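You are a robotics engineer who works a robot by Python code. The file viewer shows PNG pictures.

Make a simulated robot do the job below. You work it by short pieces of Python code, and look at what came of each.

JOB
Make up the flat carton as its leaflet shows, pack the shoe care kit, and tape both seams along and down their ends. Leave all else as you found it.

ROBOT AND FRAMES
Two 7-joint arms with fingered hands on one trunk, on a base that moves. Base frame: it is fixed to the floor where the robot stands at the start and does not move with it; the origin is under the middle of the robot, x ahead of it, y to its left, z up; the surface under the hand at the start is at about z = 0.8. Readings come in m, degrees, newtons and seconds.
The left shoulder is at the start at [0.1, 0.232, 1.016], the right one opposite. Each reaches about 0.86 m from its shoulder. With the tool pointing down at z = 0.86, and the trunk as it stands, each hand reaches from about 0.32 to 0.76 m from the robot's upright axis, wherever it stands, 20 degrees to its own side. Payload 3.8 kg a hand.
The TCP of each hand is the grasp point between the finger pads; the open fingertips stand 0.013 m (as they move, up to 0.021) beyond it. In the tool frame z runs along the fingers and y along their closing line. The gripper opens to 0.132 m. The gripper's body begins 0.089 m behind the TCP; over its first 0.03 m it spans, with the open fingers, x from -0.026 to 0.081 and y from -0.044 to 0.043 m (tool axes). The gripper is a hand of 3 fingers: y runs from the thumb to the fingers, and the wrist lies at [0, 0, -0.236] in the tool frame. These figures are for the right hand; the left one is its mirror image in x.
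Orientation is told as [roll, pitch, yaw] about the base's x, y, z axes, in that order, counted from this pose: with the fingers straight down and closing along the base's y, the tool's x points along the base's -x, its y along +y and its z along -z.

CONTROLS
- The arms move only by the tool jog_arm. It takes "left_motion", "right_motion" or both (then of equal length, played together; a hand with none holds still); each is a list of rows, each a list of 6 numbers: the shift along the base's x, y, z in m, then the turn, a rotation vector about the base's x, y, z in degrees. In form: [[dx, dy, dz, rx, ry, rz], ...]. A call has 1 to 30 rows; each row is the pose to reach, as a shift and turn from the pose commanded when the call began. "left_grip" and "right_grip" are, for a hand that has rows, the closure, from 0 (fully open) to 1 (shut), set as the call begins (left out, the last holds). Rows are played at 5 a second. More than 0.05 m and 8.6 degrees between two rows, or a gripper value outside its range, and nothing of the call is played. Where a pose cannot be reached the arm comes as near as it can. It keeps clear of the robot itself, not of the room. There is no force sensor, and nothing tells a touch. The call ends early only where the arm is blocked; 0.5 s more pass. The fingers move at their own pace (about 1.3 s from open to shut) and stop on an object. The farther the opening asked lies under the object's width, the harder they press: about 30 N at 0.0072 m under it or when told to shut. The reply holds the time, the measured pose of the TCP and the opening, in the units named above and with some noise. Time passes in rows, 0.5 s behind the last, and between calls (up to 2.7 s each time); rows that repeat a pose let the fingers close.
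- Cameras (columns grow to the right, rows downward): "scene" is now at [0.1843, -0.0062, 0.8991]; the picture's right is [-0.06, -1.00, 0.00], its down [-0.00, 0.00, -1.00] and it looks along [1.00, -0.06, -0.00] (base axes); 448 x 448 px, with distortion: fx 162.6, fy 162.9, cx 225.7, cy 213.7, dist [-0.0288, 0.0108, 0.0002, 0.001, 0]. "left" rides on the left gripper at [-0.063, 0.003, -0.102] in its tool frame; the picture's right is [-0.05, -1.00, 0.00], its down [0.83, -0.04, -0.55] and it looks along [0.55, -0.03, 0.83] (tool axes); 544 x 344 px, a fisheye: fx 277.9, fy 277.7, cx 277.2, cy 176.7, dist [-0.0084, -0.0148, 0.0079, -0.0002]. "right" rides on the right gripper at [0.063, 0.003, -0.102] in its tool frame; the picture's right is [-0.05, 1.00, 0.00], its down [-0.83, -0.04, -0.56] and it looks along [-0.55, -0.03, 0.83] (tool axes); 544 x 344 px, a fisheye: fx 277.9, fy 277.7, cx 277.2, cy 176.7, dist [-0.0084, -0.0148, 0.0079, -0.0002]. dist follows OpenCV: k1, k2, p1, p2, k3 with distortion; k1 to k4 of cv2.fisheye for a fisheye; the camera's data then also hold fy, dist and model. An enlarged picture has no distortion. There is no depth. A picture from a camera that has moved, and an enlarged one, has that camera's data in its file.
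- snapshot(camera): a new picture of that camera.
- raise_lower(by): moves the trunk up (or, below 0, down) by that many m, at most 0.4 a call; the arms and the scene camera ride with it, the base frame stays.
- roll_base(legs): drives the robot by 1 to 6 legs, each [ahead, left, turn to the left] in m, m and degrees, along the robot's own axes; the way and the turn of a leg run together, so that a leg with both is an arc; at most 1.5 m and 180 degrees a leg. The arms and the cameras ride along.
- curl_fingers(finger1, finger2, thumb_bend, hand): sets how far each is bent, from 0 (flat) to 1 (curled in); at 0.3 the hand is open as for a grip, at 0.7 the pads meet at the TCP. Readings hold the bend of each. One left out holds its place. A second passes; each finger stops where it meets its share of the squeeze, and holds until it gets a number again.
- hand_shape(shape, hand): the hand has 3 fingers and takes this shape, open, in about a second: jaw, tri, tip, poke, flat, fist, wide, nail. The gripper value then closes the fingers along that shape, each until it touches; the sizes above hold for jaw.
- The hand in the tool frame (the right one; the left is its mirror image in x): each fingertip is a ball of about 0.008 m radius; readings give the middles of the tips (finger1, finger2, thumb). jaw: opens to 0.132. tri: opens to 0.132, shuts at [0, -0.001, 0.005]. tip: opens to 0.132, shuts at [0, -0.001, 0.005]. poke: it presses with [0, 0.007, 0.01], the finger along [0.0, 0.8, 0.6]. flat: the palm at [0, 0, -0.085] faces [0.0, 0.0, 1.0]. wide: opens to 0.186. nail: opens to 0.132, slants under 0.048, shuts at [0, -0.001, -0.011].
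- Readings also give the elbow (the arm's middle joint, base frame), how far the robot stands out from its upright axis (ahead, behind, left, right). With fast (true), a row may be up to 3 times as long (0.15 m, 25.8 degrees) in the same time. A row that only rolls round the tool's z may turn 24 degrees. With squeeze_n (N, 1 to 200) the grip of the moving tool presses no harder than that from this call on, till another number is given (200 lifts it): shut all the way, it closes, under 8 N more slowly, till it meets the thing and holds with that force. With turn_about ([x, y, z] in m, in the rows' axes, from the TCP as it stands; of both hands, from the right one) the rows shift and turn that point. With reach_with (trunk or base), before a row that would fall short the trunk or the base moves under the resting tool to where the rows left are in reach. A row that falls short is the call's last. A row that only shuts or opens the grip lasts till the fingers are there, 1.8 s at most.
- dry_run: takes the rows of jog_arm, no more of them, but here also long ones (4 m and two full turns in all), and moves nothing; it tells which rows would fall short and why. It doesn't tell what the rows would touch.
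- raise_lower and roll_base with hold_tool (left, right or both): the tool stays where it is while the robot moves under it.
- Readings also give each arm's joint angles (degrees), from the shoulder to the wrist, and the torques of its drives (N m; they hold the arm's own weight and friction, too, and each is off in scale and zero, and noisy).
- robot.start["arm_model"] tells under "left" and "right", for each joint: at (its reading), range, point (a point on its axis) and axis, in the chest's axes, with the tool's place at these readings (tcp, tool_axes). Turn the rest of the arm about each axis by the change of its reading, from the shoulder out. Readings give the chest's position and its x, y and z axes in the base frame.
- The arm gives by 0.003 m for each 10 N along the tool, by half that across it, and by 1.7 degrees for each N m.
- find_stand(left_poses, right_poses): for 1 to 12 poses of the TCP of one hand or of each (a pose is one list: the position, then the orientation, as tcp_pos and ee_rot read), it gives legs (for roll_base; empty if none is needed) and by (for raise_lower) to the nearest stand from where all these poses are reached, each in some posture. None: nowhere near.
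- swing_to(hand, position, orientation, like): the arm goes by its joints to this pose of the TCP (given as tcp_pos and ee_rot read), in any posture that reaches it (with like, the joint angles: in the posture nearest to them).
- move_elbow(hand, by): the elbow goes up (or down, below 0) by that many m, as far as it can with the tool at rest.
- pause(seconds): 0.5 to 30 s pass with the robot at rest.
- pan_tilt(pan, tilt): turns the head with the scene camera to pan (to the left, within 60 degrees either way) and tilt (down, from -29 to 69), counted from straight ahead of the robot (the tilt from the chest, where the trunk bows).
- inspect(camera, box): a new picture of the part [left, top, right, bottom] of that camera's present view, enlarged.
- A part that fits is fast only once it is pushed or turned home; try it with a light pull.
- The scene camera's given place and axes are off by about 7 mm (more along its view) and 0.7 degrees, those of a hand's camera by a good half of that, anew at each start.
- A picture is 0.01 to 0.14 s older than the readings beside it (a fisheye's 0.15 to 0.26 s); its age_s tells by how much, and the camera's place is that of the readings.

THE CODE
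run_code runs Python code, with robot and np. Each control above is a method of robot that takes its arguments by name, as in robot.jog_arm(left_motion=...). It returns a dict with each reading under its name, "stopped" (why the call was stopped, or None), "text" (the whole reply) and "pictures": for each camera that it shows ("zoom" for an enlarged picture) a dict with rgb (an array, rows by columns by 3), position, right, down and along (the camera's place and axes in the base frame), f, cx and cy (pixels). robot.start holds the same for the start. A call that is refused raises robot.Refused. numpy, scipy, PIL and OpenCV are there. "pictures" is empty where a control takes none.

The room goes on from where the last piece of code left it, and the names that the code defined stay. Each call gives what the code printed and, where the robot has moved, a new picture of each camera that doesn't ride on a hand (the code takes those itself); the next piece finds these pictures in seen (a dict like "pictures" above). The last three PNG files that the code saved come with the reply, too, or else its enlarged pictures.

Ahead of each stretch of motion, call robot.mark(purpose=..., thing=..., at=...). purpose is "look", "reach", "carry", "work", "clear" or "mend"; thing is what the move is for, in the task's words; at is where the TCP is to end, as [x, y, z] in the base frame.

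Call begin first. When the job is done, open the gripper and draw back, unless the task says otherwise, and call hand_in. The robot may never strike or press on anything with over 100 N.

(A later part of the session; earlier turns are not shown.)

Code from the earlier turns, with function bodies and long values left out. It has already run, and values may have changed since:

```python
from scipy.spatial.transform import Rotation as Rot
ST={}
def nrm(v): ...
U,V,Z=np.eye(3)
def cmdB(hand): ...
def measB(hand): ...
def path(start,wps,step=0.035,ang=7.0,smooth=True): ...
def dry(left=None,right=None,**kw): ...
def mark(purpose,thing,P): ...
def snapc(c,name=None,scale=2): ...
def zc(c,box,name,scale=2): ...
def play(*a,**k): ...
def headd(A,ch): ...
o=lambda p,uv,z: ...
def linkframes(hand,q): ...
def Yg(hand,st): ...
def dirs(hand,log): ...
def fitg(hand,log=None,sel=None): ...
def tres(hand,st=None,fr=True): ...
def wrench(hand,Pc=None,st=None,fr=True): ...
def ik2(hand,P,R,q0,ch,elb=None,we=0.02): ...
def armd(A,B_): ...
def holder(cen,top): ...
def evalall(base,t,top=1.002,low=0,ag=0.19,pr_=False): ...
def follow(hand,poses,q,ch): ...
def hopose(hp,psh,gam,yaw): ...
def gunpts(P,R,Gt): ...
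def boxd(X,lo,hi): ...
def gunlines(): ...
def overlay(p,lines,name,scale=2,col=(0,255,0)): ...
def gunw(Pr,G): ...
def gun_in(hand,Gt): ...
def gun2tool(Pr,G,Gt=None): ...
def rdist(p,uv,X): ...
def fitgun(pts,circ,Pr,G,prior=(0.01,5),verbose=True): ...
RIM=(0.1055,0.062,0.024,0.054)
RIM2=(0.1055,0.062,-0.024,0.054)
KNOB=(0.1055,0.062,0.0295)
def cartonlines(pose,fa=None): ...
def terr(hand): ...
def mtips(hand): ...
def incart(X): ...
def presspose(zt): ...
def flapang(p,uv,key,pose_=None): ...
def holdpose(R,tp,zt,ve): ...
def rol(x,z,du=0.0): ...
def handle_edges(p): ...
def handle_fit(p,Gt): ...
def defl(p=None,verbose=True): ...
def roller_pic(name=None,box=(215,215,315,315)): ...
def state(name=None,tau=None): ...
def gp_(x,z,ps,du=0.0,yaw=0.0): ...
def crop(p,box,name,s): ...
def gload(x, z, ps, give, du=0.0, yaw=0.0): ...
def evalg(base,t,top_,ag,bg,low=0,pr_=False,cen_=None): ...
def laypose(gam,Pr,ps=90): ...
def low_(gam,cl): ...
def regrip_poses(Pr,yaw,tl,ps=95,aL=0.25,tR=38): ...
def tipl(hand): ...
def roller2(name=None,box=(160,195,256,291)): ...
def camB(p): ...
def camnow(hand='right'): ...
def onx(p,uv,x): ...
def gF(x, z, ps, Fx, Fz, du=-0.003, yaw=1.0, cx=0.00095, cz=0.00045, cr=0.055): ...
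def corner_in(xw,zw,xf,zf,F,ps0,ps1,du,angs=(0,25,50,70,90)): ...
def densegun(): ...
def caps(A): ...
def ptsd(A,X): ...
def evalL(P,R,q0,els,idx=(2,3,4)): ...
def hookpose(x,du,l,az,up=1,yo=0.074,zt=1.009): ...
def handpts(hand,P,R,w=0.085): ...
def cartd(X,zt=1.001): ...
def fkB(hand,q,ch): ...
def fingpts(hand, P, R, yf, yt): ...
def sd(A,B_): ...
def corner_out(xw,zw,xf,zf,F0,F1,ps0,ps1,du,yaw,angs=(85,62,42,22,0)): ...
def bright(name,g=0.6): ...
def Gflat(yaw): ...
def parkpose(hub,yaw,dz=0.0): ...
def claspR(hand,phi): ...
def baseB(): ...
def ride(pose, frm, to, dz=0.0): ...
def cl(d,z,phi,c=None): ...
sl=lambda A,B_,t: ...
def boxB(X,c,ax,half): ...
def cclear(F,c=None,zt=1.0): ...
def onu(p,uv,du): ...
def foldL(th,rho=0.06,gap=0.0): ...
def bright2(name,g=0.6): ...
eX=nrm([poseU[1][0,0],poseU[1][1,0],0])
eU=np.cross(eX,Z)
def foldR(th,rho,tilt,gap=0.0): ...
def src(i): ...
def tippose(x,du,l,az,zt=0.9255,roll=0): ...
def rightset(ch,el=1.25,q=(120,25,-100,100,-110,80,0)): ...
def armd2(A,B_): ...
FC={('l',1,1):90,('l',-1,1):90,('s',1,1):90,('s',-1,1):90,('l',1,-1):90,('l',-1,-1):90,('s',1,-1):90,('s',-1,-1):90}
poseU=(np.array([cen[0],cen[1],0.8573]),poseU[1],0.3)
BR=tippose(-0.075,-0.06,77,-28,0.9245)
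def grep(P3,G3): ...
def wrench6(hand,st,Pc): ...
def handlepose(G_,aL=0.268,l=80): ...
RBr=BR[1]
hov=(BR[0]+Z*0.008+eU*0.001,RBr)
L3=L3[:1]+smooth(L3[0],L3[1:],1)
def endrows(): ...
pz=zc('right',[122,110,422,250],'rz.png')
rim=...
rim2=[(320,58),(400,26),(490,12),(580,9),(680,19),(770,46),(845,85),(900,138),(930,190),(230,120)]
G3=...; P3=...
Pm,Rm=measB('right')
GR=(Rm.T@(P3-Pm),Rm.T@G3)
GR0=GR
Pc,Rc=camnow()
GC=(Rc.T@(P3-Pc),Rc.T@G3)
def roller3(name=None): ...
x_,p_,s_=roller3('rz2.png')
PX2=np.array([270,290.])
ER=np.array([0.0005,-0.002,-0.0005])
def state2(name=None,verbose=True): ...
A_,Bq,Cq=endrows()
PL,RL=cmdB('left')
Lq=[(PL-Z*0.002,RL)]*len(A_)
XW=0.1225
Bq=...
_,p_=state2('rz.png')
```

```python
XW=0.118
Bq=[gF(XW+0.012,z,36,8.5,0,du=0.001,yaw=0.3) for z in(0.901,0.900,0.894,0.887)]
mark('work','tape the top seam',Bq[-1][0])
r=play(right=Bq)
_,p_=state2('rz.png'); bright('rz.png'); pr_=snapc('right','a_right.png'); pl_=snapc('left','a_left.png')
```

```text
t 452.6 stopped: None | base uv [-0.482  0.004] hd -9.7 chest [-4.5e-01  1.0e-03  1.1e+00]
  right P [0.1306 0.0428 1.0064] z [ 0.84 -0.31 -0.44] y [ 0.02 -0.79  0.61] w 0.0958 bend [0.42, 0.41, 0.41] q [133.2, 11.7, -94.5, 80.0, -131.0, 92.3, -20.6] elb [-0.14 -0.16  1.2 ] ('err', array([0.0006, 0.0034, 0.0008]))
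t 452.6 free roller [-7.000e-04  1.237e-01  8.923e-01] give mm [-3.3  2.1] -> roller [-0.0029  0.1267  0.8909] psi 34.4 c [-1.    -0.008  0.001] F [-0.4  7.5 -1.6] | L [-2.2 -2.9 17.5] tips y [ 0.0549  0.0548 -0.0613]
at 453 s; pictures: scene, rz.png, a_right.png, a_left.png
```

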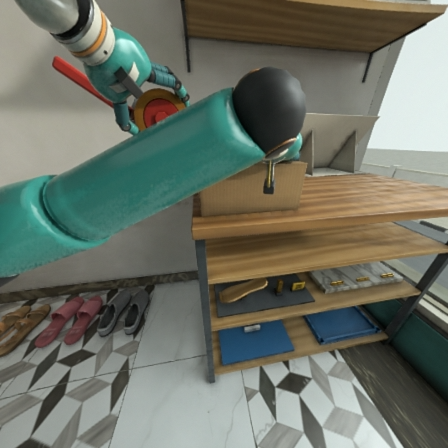

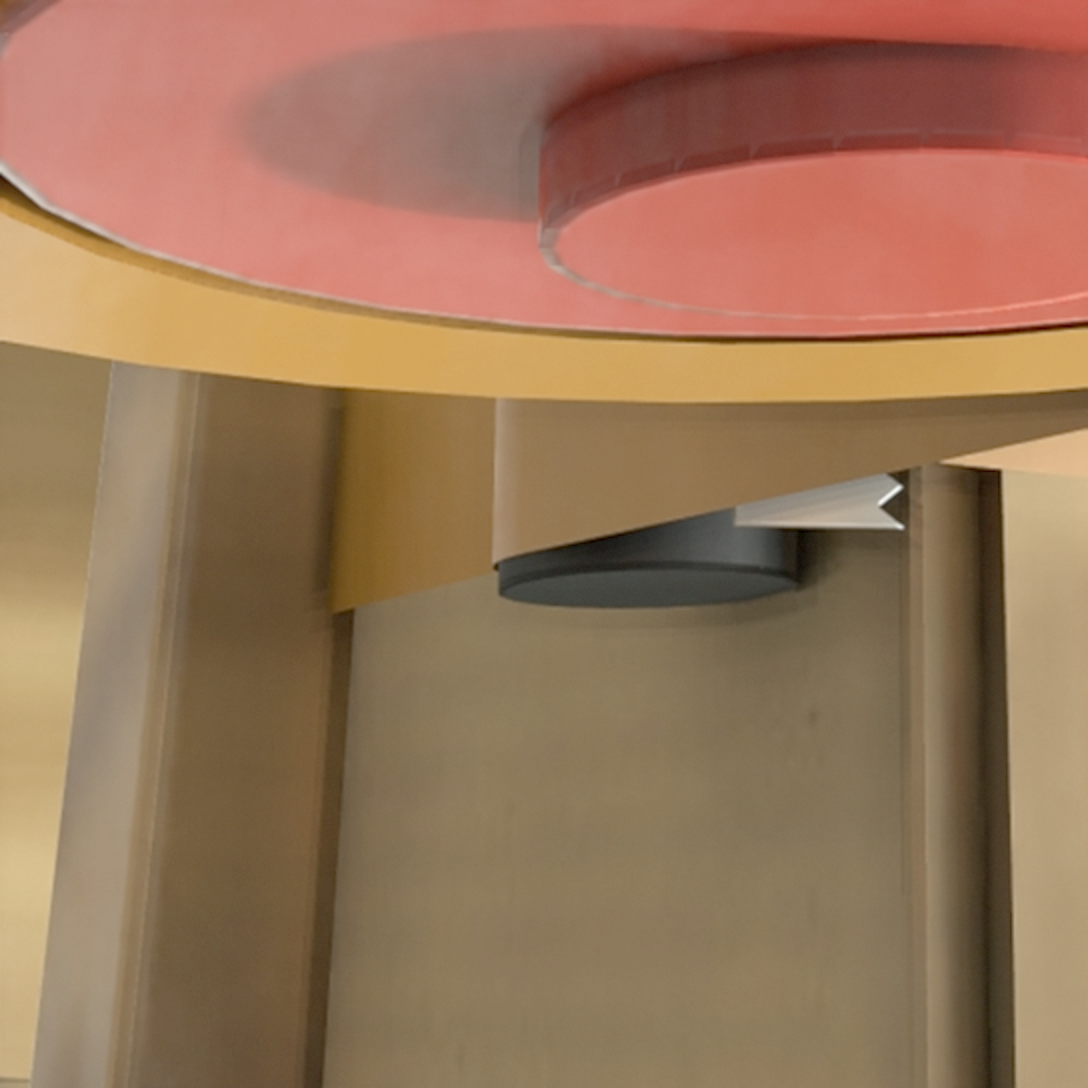

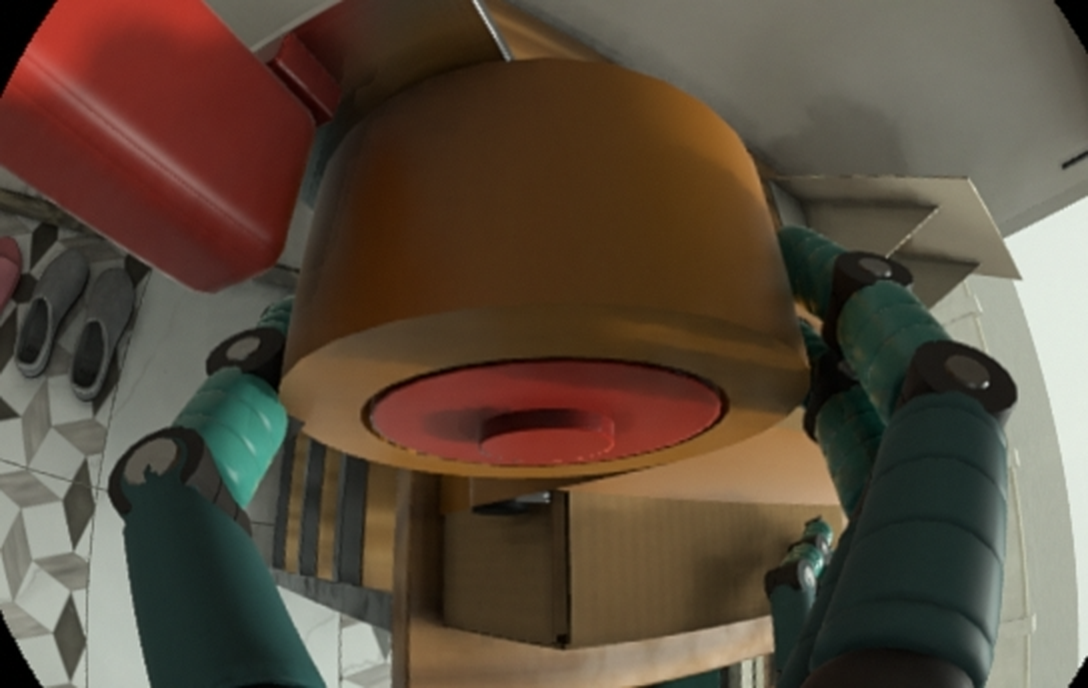

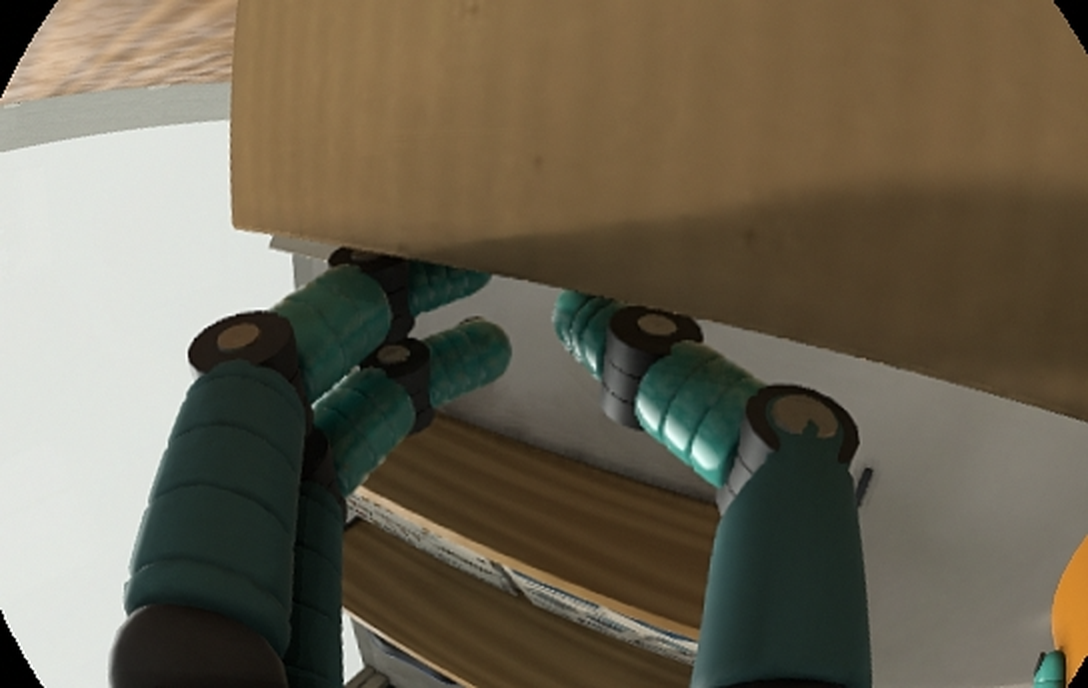

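```python
for uv,z in[((940,462),0.9138),((1001,470),0.9135),((1015,1080),0.9135),((354,610),0.804),((324,1080),0.804),((1080,477),0.9138)]: print(uv,incart(o(p_,uv,z)).round(4))
zr=zc('right',[200,225,440,344],'zr.png'); bright('zr.png',0.6)
zs=zc('scene',[190,140,320,240],'zs.png'); overlay(zs,cartonlines(poseU,FC),'zs.png')
print(ST['left_fingertips'],incart(mtips('left')).round(4))
```

```text
(940, 462) [[-0.0206  0.1132  0.9138]]
(1001, 470) [[-0.0208  0.1071  0.9135]]
(1015, 1080) [[-0.0644  0.1078  0.9135]]
(354, 610) [[-0.0203  0.1139  0.804 ]]
(324, 1080) [[-0.066   0.1144  0.804 ]]
(1080, 477) [[-0.0209  0.0995  0.9138]]
[[-0.0122, 0.0163, 0.006], [0.012, 0.0118, 0.0051], [0.0, -0.0137, 0.0039]] [[-0.0612 -0.0803  0.9213]
 [-0.0553 -0.0781  0.9451]
 [-0.0457 -0.0544  0.9332]]
at 453 s; pictures: zr.png, zs.png
```

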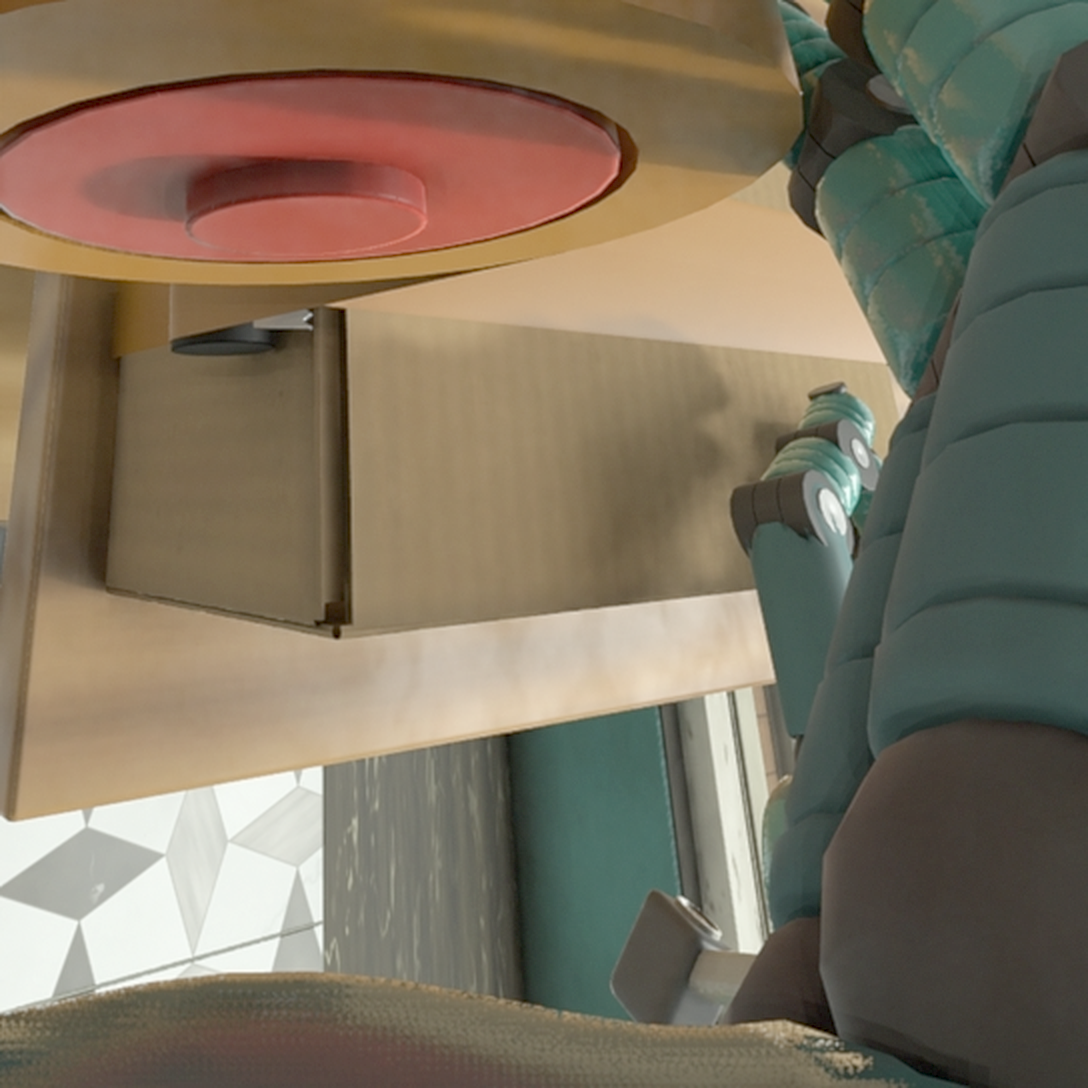

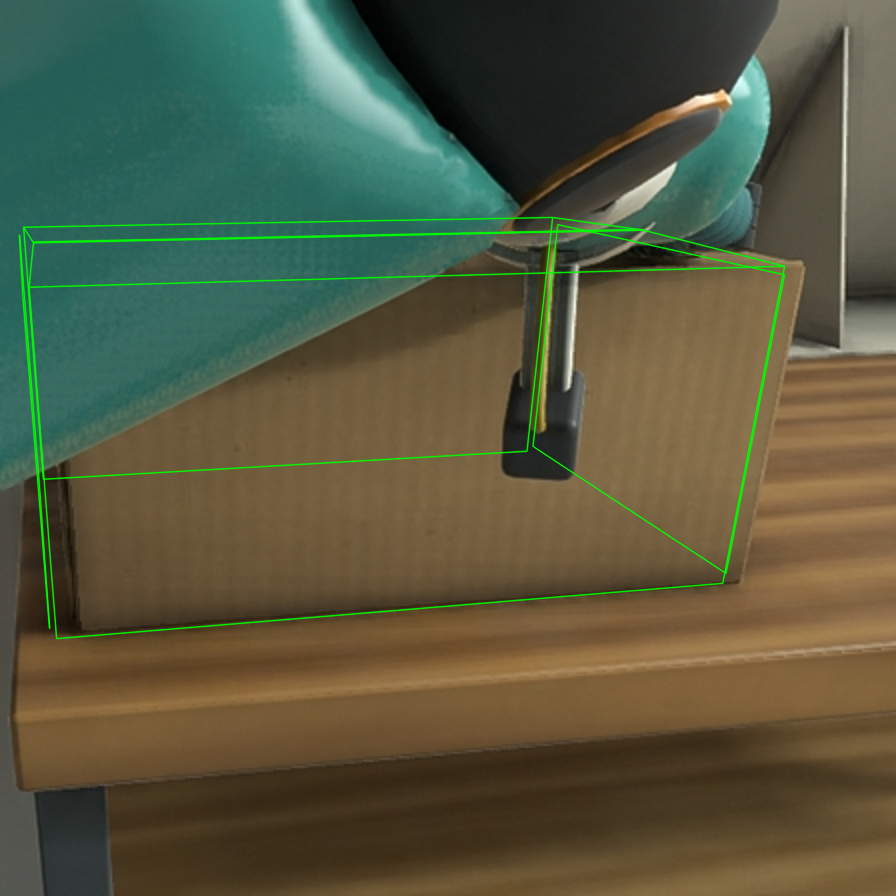

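```python
PL,RL=cmdB('left'); Lq=[(PL-Z*0.002,RL),(PL-Z*0.003,RL),(PL-Z*0.003,RL),(PL-Z*0.003,RL)]
XW=0.1150
Bq=[gF(x+0.012,z,36,8.5,0,du=d_,yaw=-0.3) for x,z,d_ in((0.118,0.887,0.002),(0.117,0.886,0.005),(0.116,0.882,0.007),(XW,0.877,0.008))]
mark('work','tape the top seam',Bq[-1][0])
r=play(left=Lq,right=Bq,lg=1.0)
print(ST['left_fingertips'],incart(mtips('left')).round(4))
_,p_=state2('rz.png'); bright('rz.png'); pr_=snapc('right','a_right.png')
```

```text
t 453.9 stopped: None | base uv [-0.482  0.004] hd -9.7 chest [-0.45   0.002  1.1  ]
  left P [ 0.0842 -0.2055  0.9321] z [ 0.86 -0.47 -0.2 ] y [-0.48 -0.88  0.02] w 0.0 bend [0.7, 0.73, 0.73] q [68.9, 14.7, -50.4, 104.4, -19.8, -70.0, -30.1] elb [-0.14  0.19  0.88] ('err', array([-0.0016, -0.0035,  0.0108]))
  right P [0.1369 0.0411 0.9969] z [ 0.84 -0.32 -0.44] y [ 0.02 -0.8   0.6 ] w 0.0957 bend [0.42, 0.42, 0.41] q [132.2, 10.9, -95.2, 78.1, -131.5, 91.2, -20.6] elb [-0.14 -0.16  1.19] ('err', array([-0.0008,  0.0044,  0.0013]))
[[-0.0121, 0.0065, 0.0058], [0.0118, 0.0011, 0.0038], [0.0004, 0.0057, -0.0009]] [[-0.0572 -0.0744  0.9192]
 [-0.0519 -0.0708  0.9429]
 [-0.0603 -0.0714  0.9328]]
t 453.9 free roller [0.0046 0.1227 0.8819] give mm [-4.2  3.7] -> roller [0.0009 0.1266 0.8801] psi 34.6 c [-1.     0.002  0.003] F [-0.5  9.  -1.8] | L [-4.4 -9.1 22.8] tips y [ 0.0527  0.0548 -0.0613]
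at 456 s; pictures: scene, rz.png, a_right.png
```

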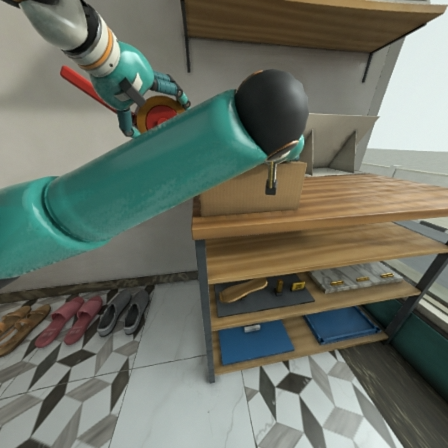

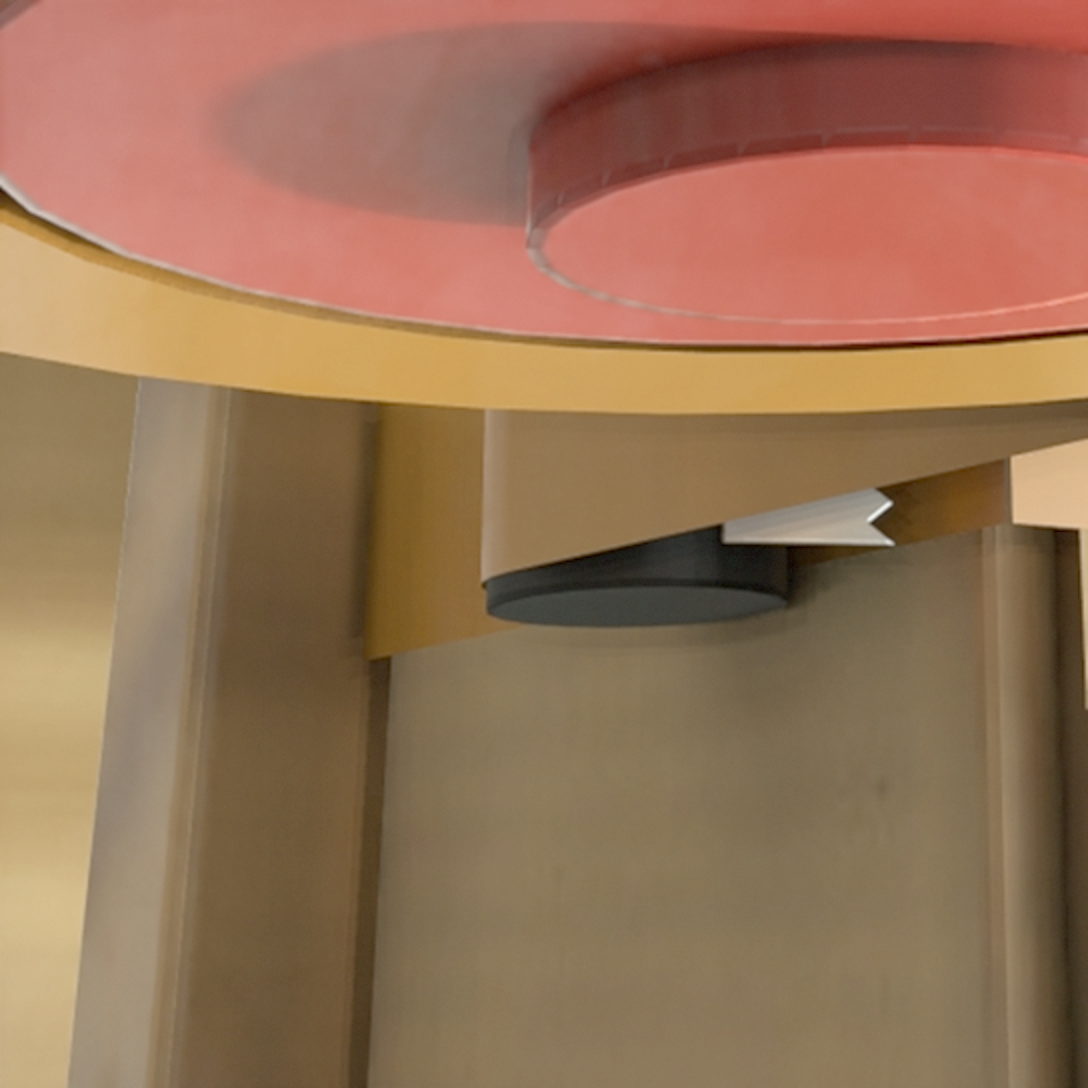

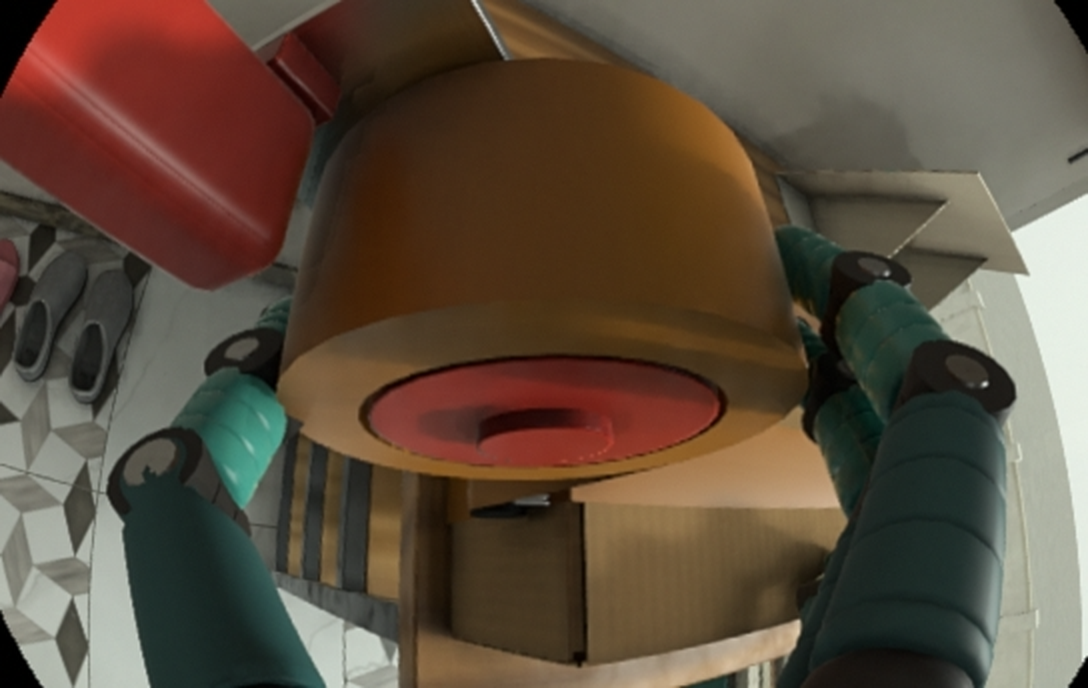

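```python
XW=0.1155
Bq=[gF(XW+0.012,z,36,8.5,0,du=0.008,yaw=-0.3) for z in(0.869,0.861,0.854)]
mark('work','tape the top seam',Bq[-1][0])
r=play(right=Bq)
print(ST['left_fingertips'],incart(mtips('left')).round(4))
_,p_=state2('rz.png'); bright('rz.png'); pr_=snapc('right','a_right.png')
```

```text
t 457.8 stopped: None | base uv [-0.482  0.004] hd -9.7 chest [-0.45   0.002  1.1  ]
  right P [0.1374 0.0418 0.9733] z [ 0.84 -0.32 -0.44] y [ 0.02 -0.8   0.6 ] w 0.0957 bend [0.42, 0.42, 0.41] q [130.1, 9.6, -96.8, 77.3, -133.1, 90.4, -18.9] elb [-0.13 -0.16  1.17] ('err', array([-0.0003,  0.0047,  0.0007]))
[[-0.0121, 0.0065, 0.0058], [0.0116, 0.0006, 0.0029], [0.0004, 0.0057, -0.0009]] [[-0.0572 -0.0744  0.9192]
 [-0.0525 -0.0699  0.9429]
 [-0.0603 -0.0714  0.9328]]
t 457.8 free roller [0.0055 0.1229 0.8582] give mm [-4.2  3.3] -> roller [0.0022 0.1267 0.8565] psi 34.6 c [-1.     0.001  0.003] F [-0.   8.7 -2.6] | L [-3.7 -9.7 22.1] tips y [ 0.0527  0.0548 -0.0613]
at 460 s; pictures: scene, rz.png, a_right.png
```

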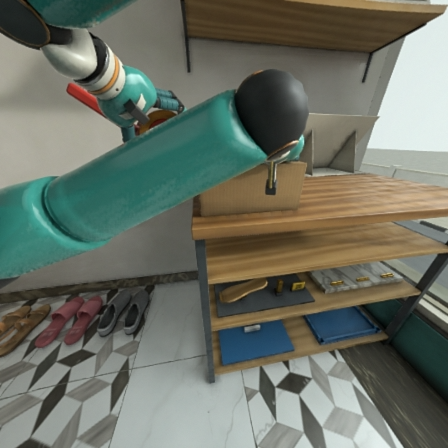

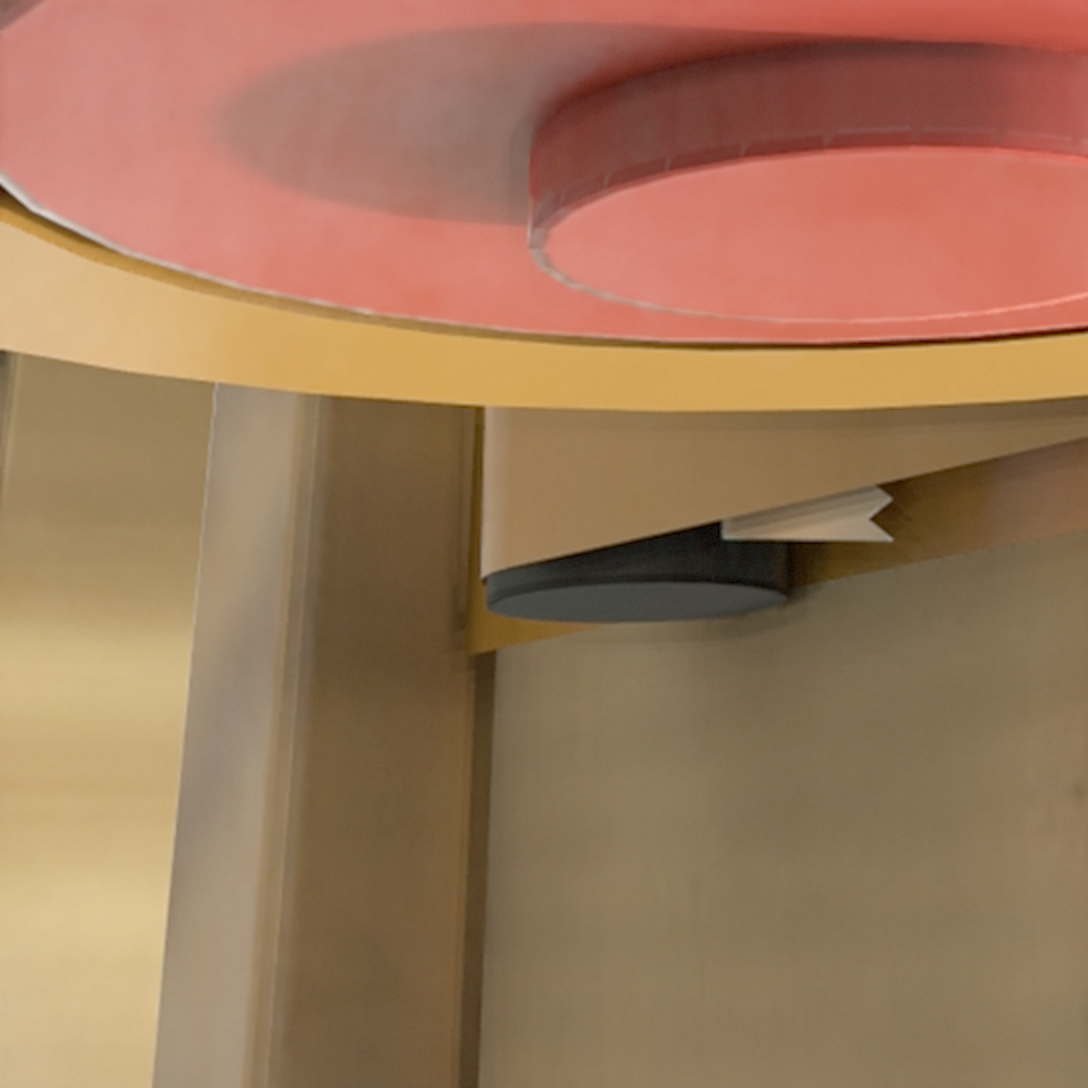

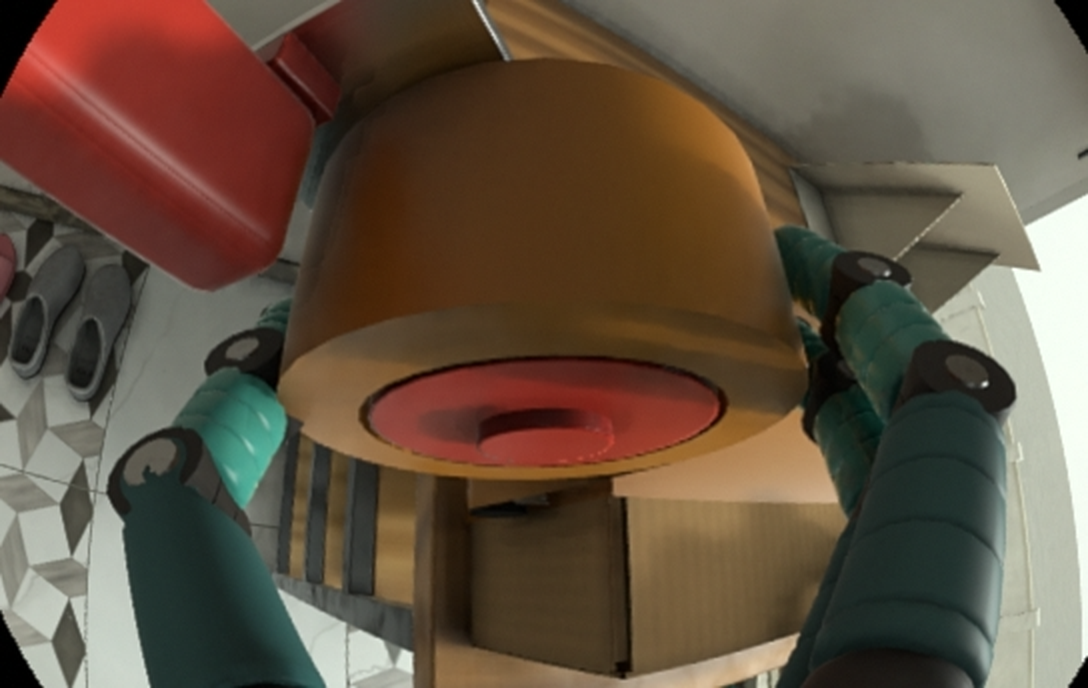

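```python
Cq=[gF(XW+dx,z,p_,7.5,0,du=0.008,yaw=-0.3) for dx,z,p_ in((0.0115,0.854,41),(0.0118,0.854,46.5),(0.014,0.855,52),(0.0158,0.856,56))]
mark('work','cut the tape',Cq[-1][0])
r=play(right=Cq)
print(ST['left_fingertips'],incart(mtips('left')).round(4))
_,p_=state2('rz.png'); bright('rz.png'); pr_=snapc('right','a_right.png')
```

```text
t 461.6 stopped: None | base uv [-0.482  0.004] hd -9.7 chest [-0.45   0.002  1.1  ]
  right P [0.1384 0.0016 0.987 ] z [ 0.84 -0.15 -0.52] y [ 0.01 -0.96  0.29] w 0.0957 bend [0.42, 0.41, 0.41] q [126.6, 25.1, -90.5, 92.7, -135.6, 84.2, -6.1] elb [-0.13 -0.25  1.18] ('err', array([-0.0003,  0.0032,  0.0015]))
[[-0.0121, 0.0065, 0.0058], [0.0116, 0.0006, 0.0029], [0.0004, 0.0057, -0.0009]] [[-0.0572 -0.0743  0.9192]
 [-0.0525 -0.0698  0.9429]
 [-0.0603 -0.0713  0.9328]]
roller not found
t 461.6 free roller [0.0056 0.1262 0.8596] give mm [0. 0.] -> roller [0.0056 0.1262 0.8596] psi 54.4 c [-1.     0.003 -0.001] F [ 0.4  6.8 -3.2] | L [-4.8 -9.1 22.4] tips y [ 0.0527  0.0548 -0.0613]
at 464 s; pictures: scene, rz.png, a_right.png
```

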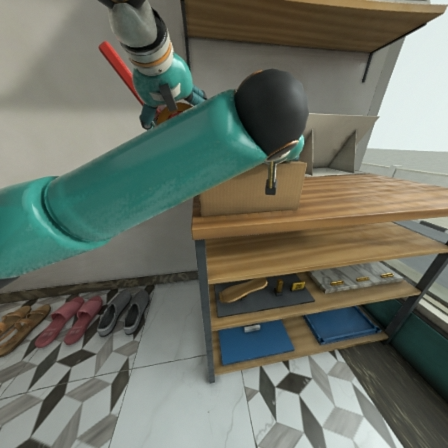

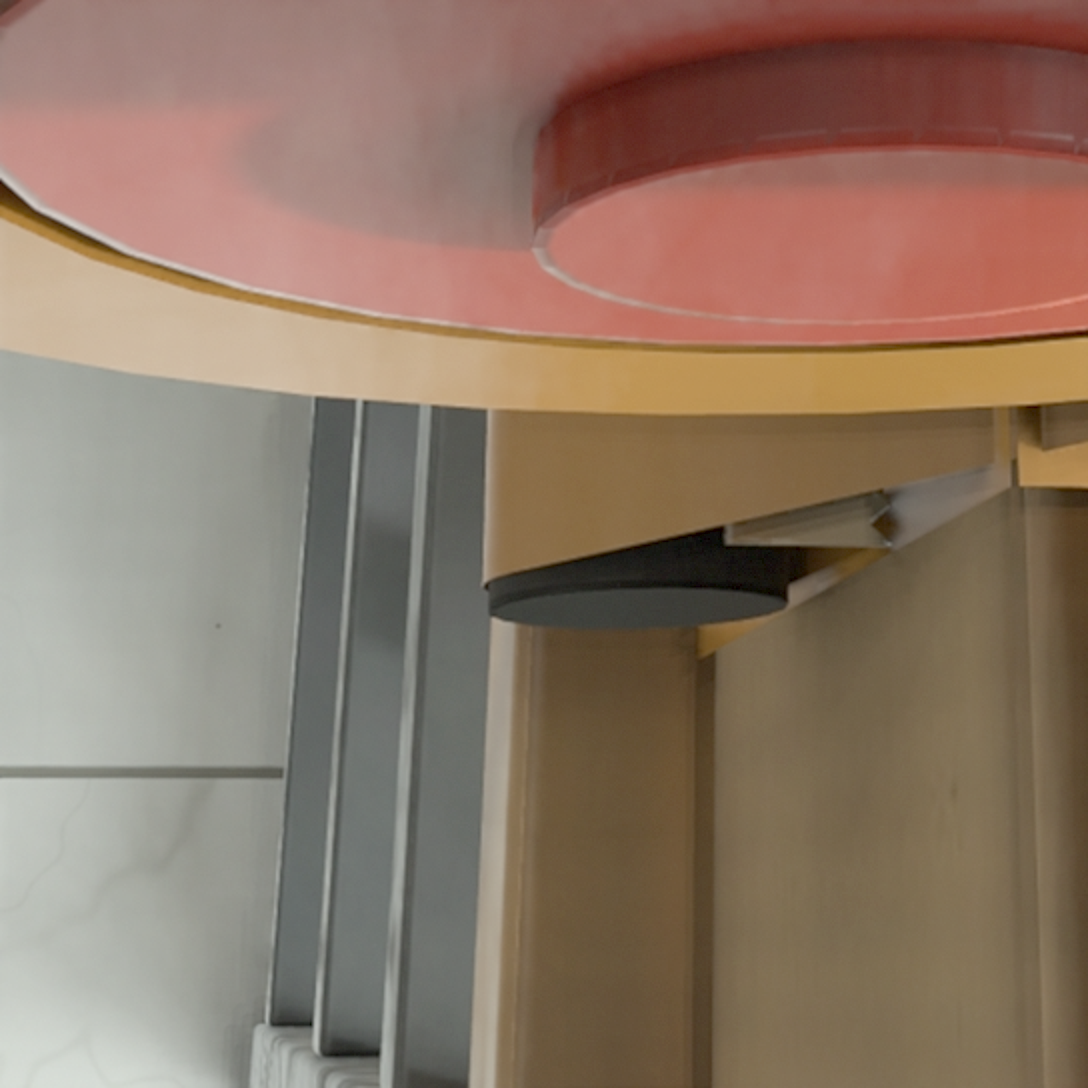

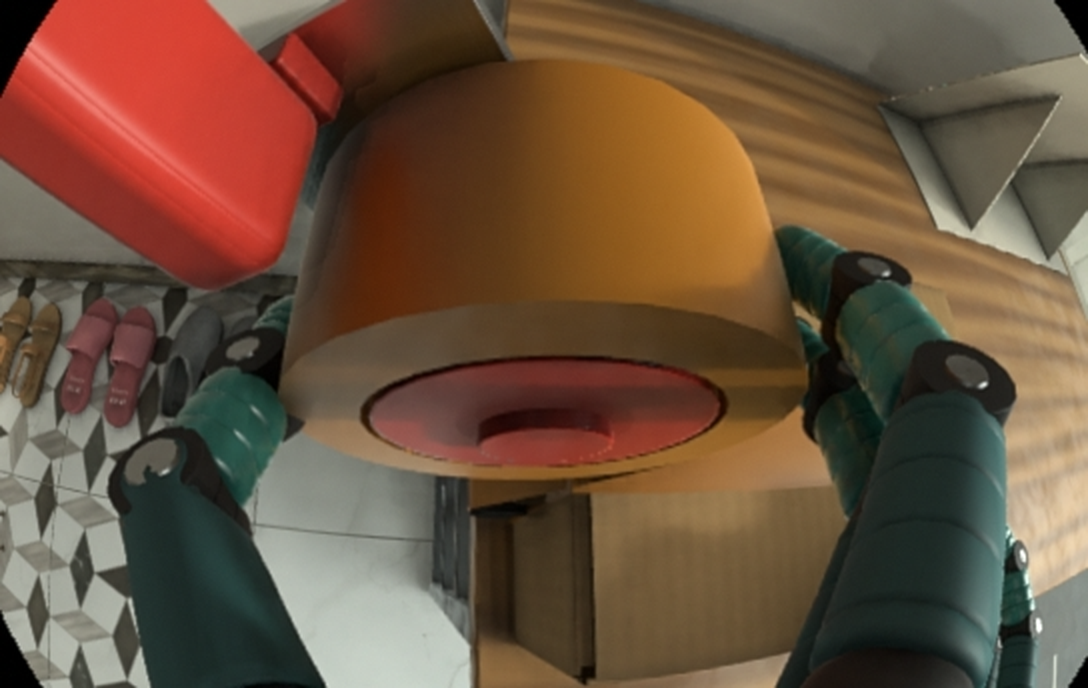

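```python
p1=snapc('right','r.png'); p2=snapc('scene','s.png'); p3=snapc('left','l.png')
print(cmdB('right')[0],measB('right')[0],cmdB('left')[0],measB('left')[0]); print(wrench('right')[0],wrench('left')[0])
import inspect as _i
```

```text
[ 0.13861829 -0.00161833  0.98547216] [0.13835758 0.00159342 0.987     ] [ 0.08588647 -0.20199597  0.9213172 ] [ 0.08425204 -0.20536172  0.9321    ]
[ 0.1  9.2 -3.4] [-4.8 -9.1 22.4]
at 468 s; pictures: r.png, s.png, l.png
```

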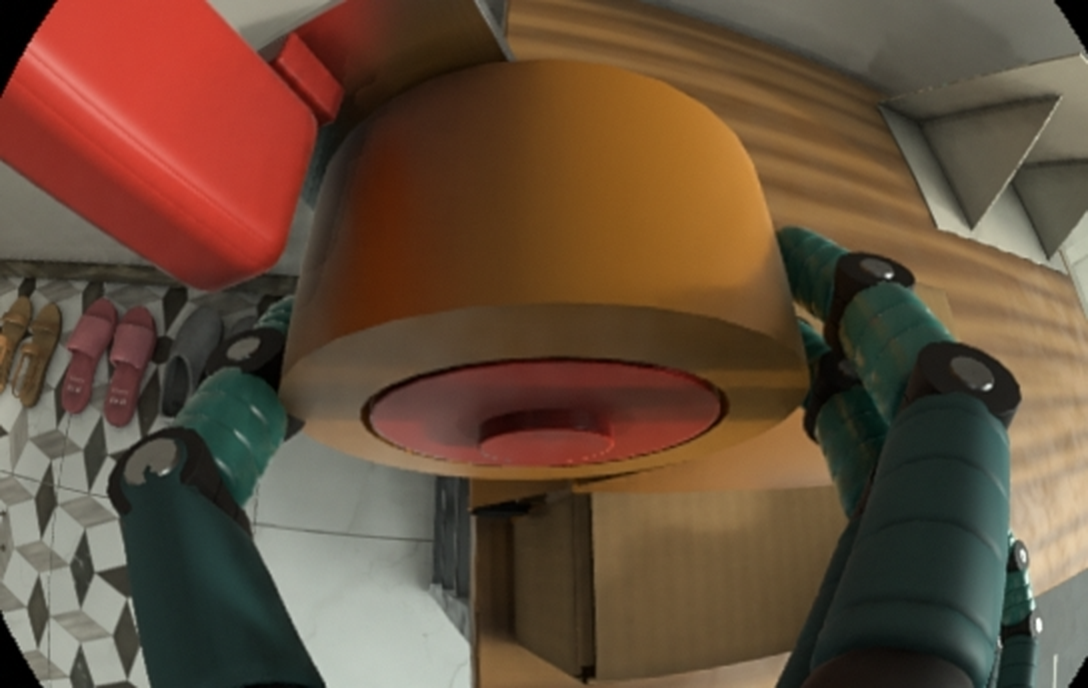

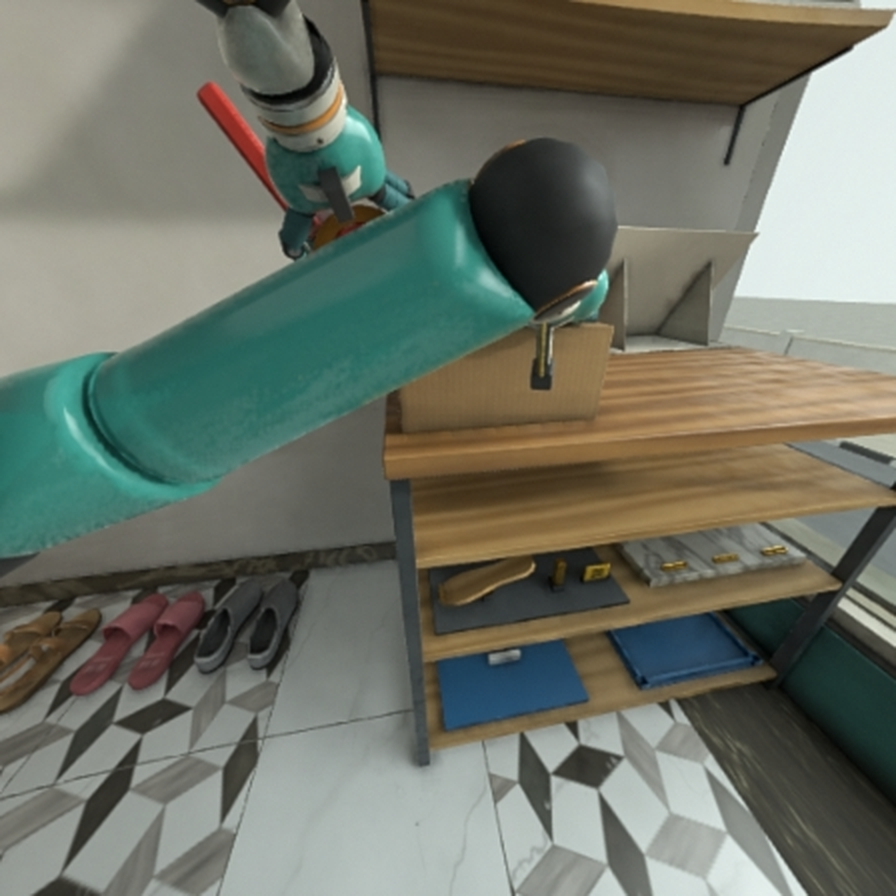

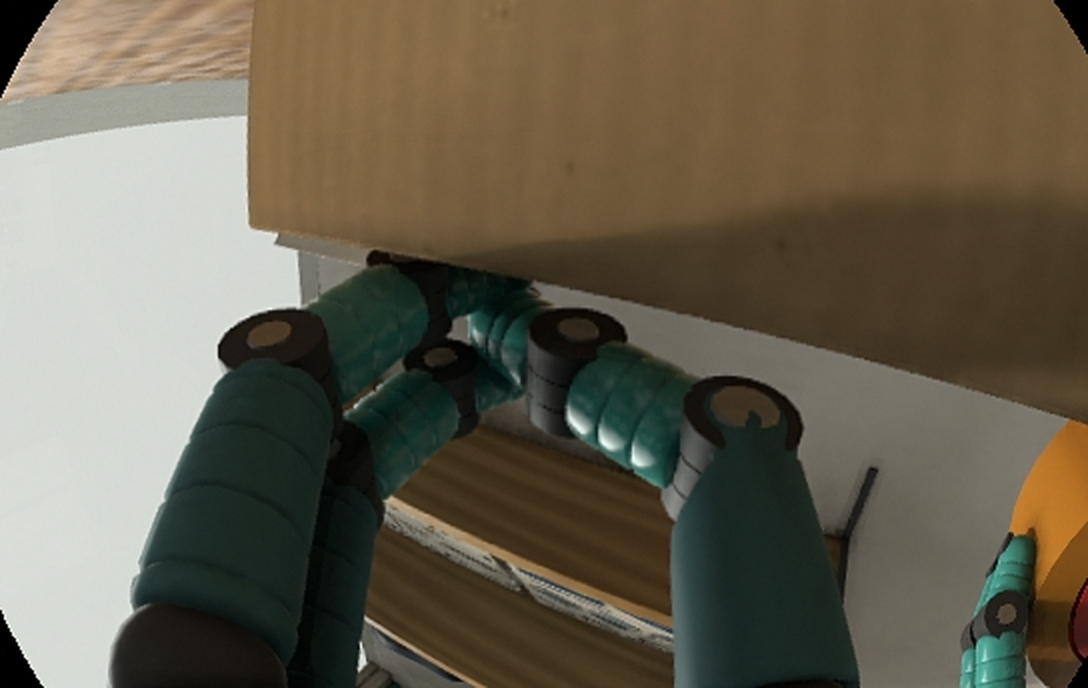

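```python
wps=[gp_(XW+0.02,0.859,55,0.008,-0.3), gp_(XW+0.034,0.865,56,0.008,-0.3), gp_(XW+0.048,0.875,58,0.008,-0.3)]
c=cmdB('right')
Pr,G=gunw(*c,GR0) if False else (None,None)
for w_ in wps: print(w_[0].round(4), np.degrees(np.linalg.norm(Rot.from_matrix(w_[1]@c[1].T).as_rotvec())).round(1))
ps=path(c,wps,step=0.012)
print(len(ps))
r=dry(right=ps)
```

```text
[0.1382 0.0116 0.9885] 1.9
[0.1379 0.0234 0.9947] 2.9
[0.1376 0.0328 1.0049] 4.9
6
every row is in reach
right fingertips at the last pose, as now bent (base frame): [[0.479, 0.189, 1.024], [0.468, 0.181, 1.004], [0.456, 0.296, 0.988]]
at 470 s; pictures: scene
```

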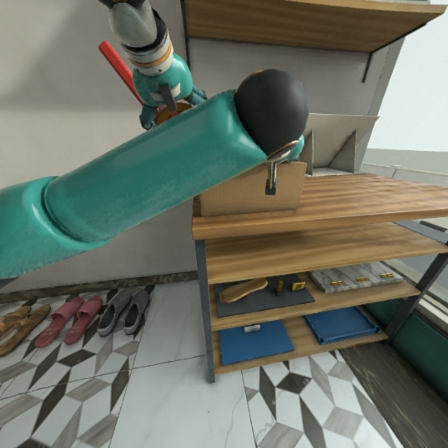

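```python
mark('clear','tape gun off the carton',ps[-1][0])
play(right=ps)
print(wrench('right')[0],wrench('left')[0])
p1=snapc('right','r.png'); pz=zc('right',[190,200,400,344],'rz.png'); p2=zc('scene',[110,60,250,200],'sz.png')
```

```text
t 472.6 stopped: None | base uv [-0.482  0.004] hd -9.7 chest [-4.5e-01  1.0e-03  1.1e+00]
  right P [0.1402 0.0322 1.0037] z [ 0.83 -0.13 -0.54] y [ 0.01 -0.97  0.24] w 0.094 bend [0.41, 0.4, 0.43] q [127.8, 21.5, -87.7, 87.9, -133.7, 83.9, -6.3] elb [-0.13 -0.23  1.19] ('err', array([ 0.0027, -0.0006, -0.0012]))
[-0.8  0.1 -2.6] [-4.2 -8.4 22.8]
at 475 s; pictures: scene, r.png, rz.png, sz.png
```

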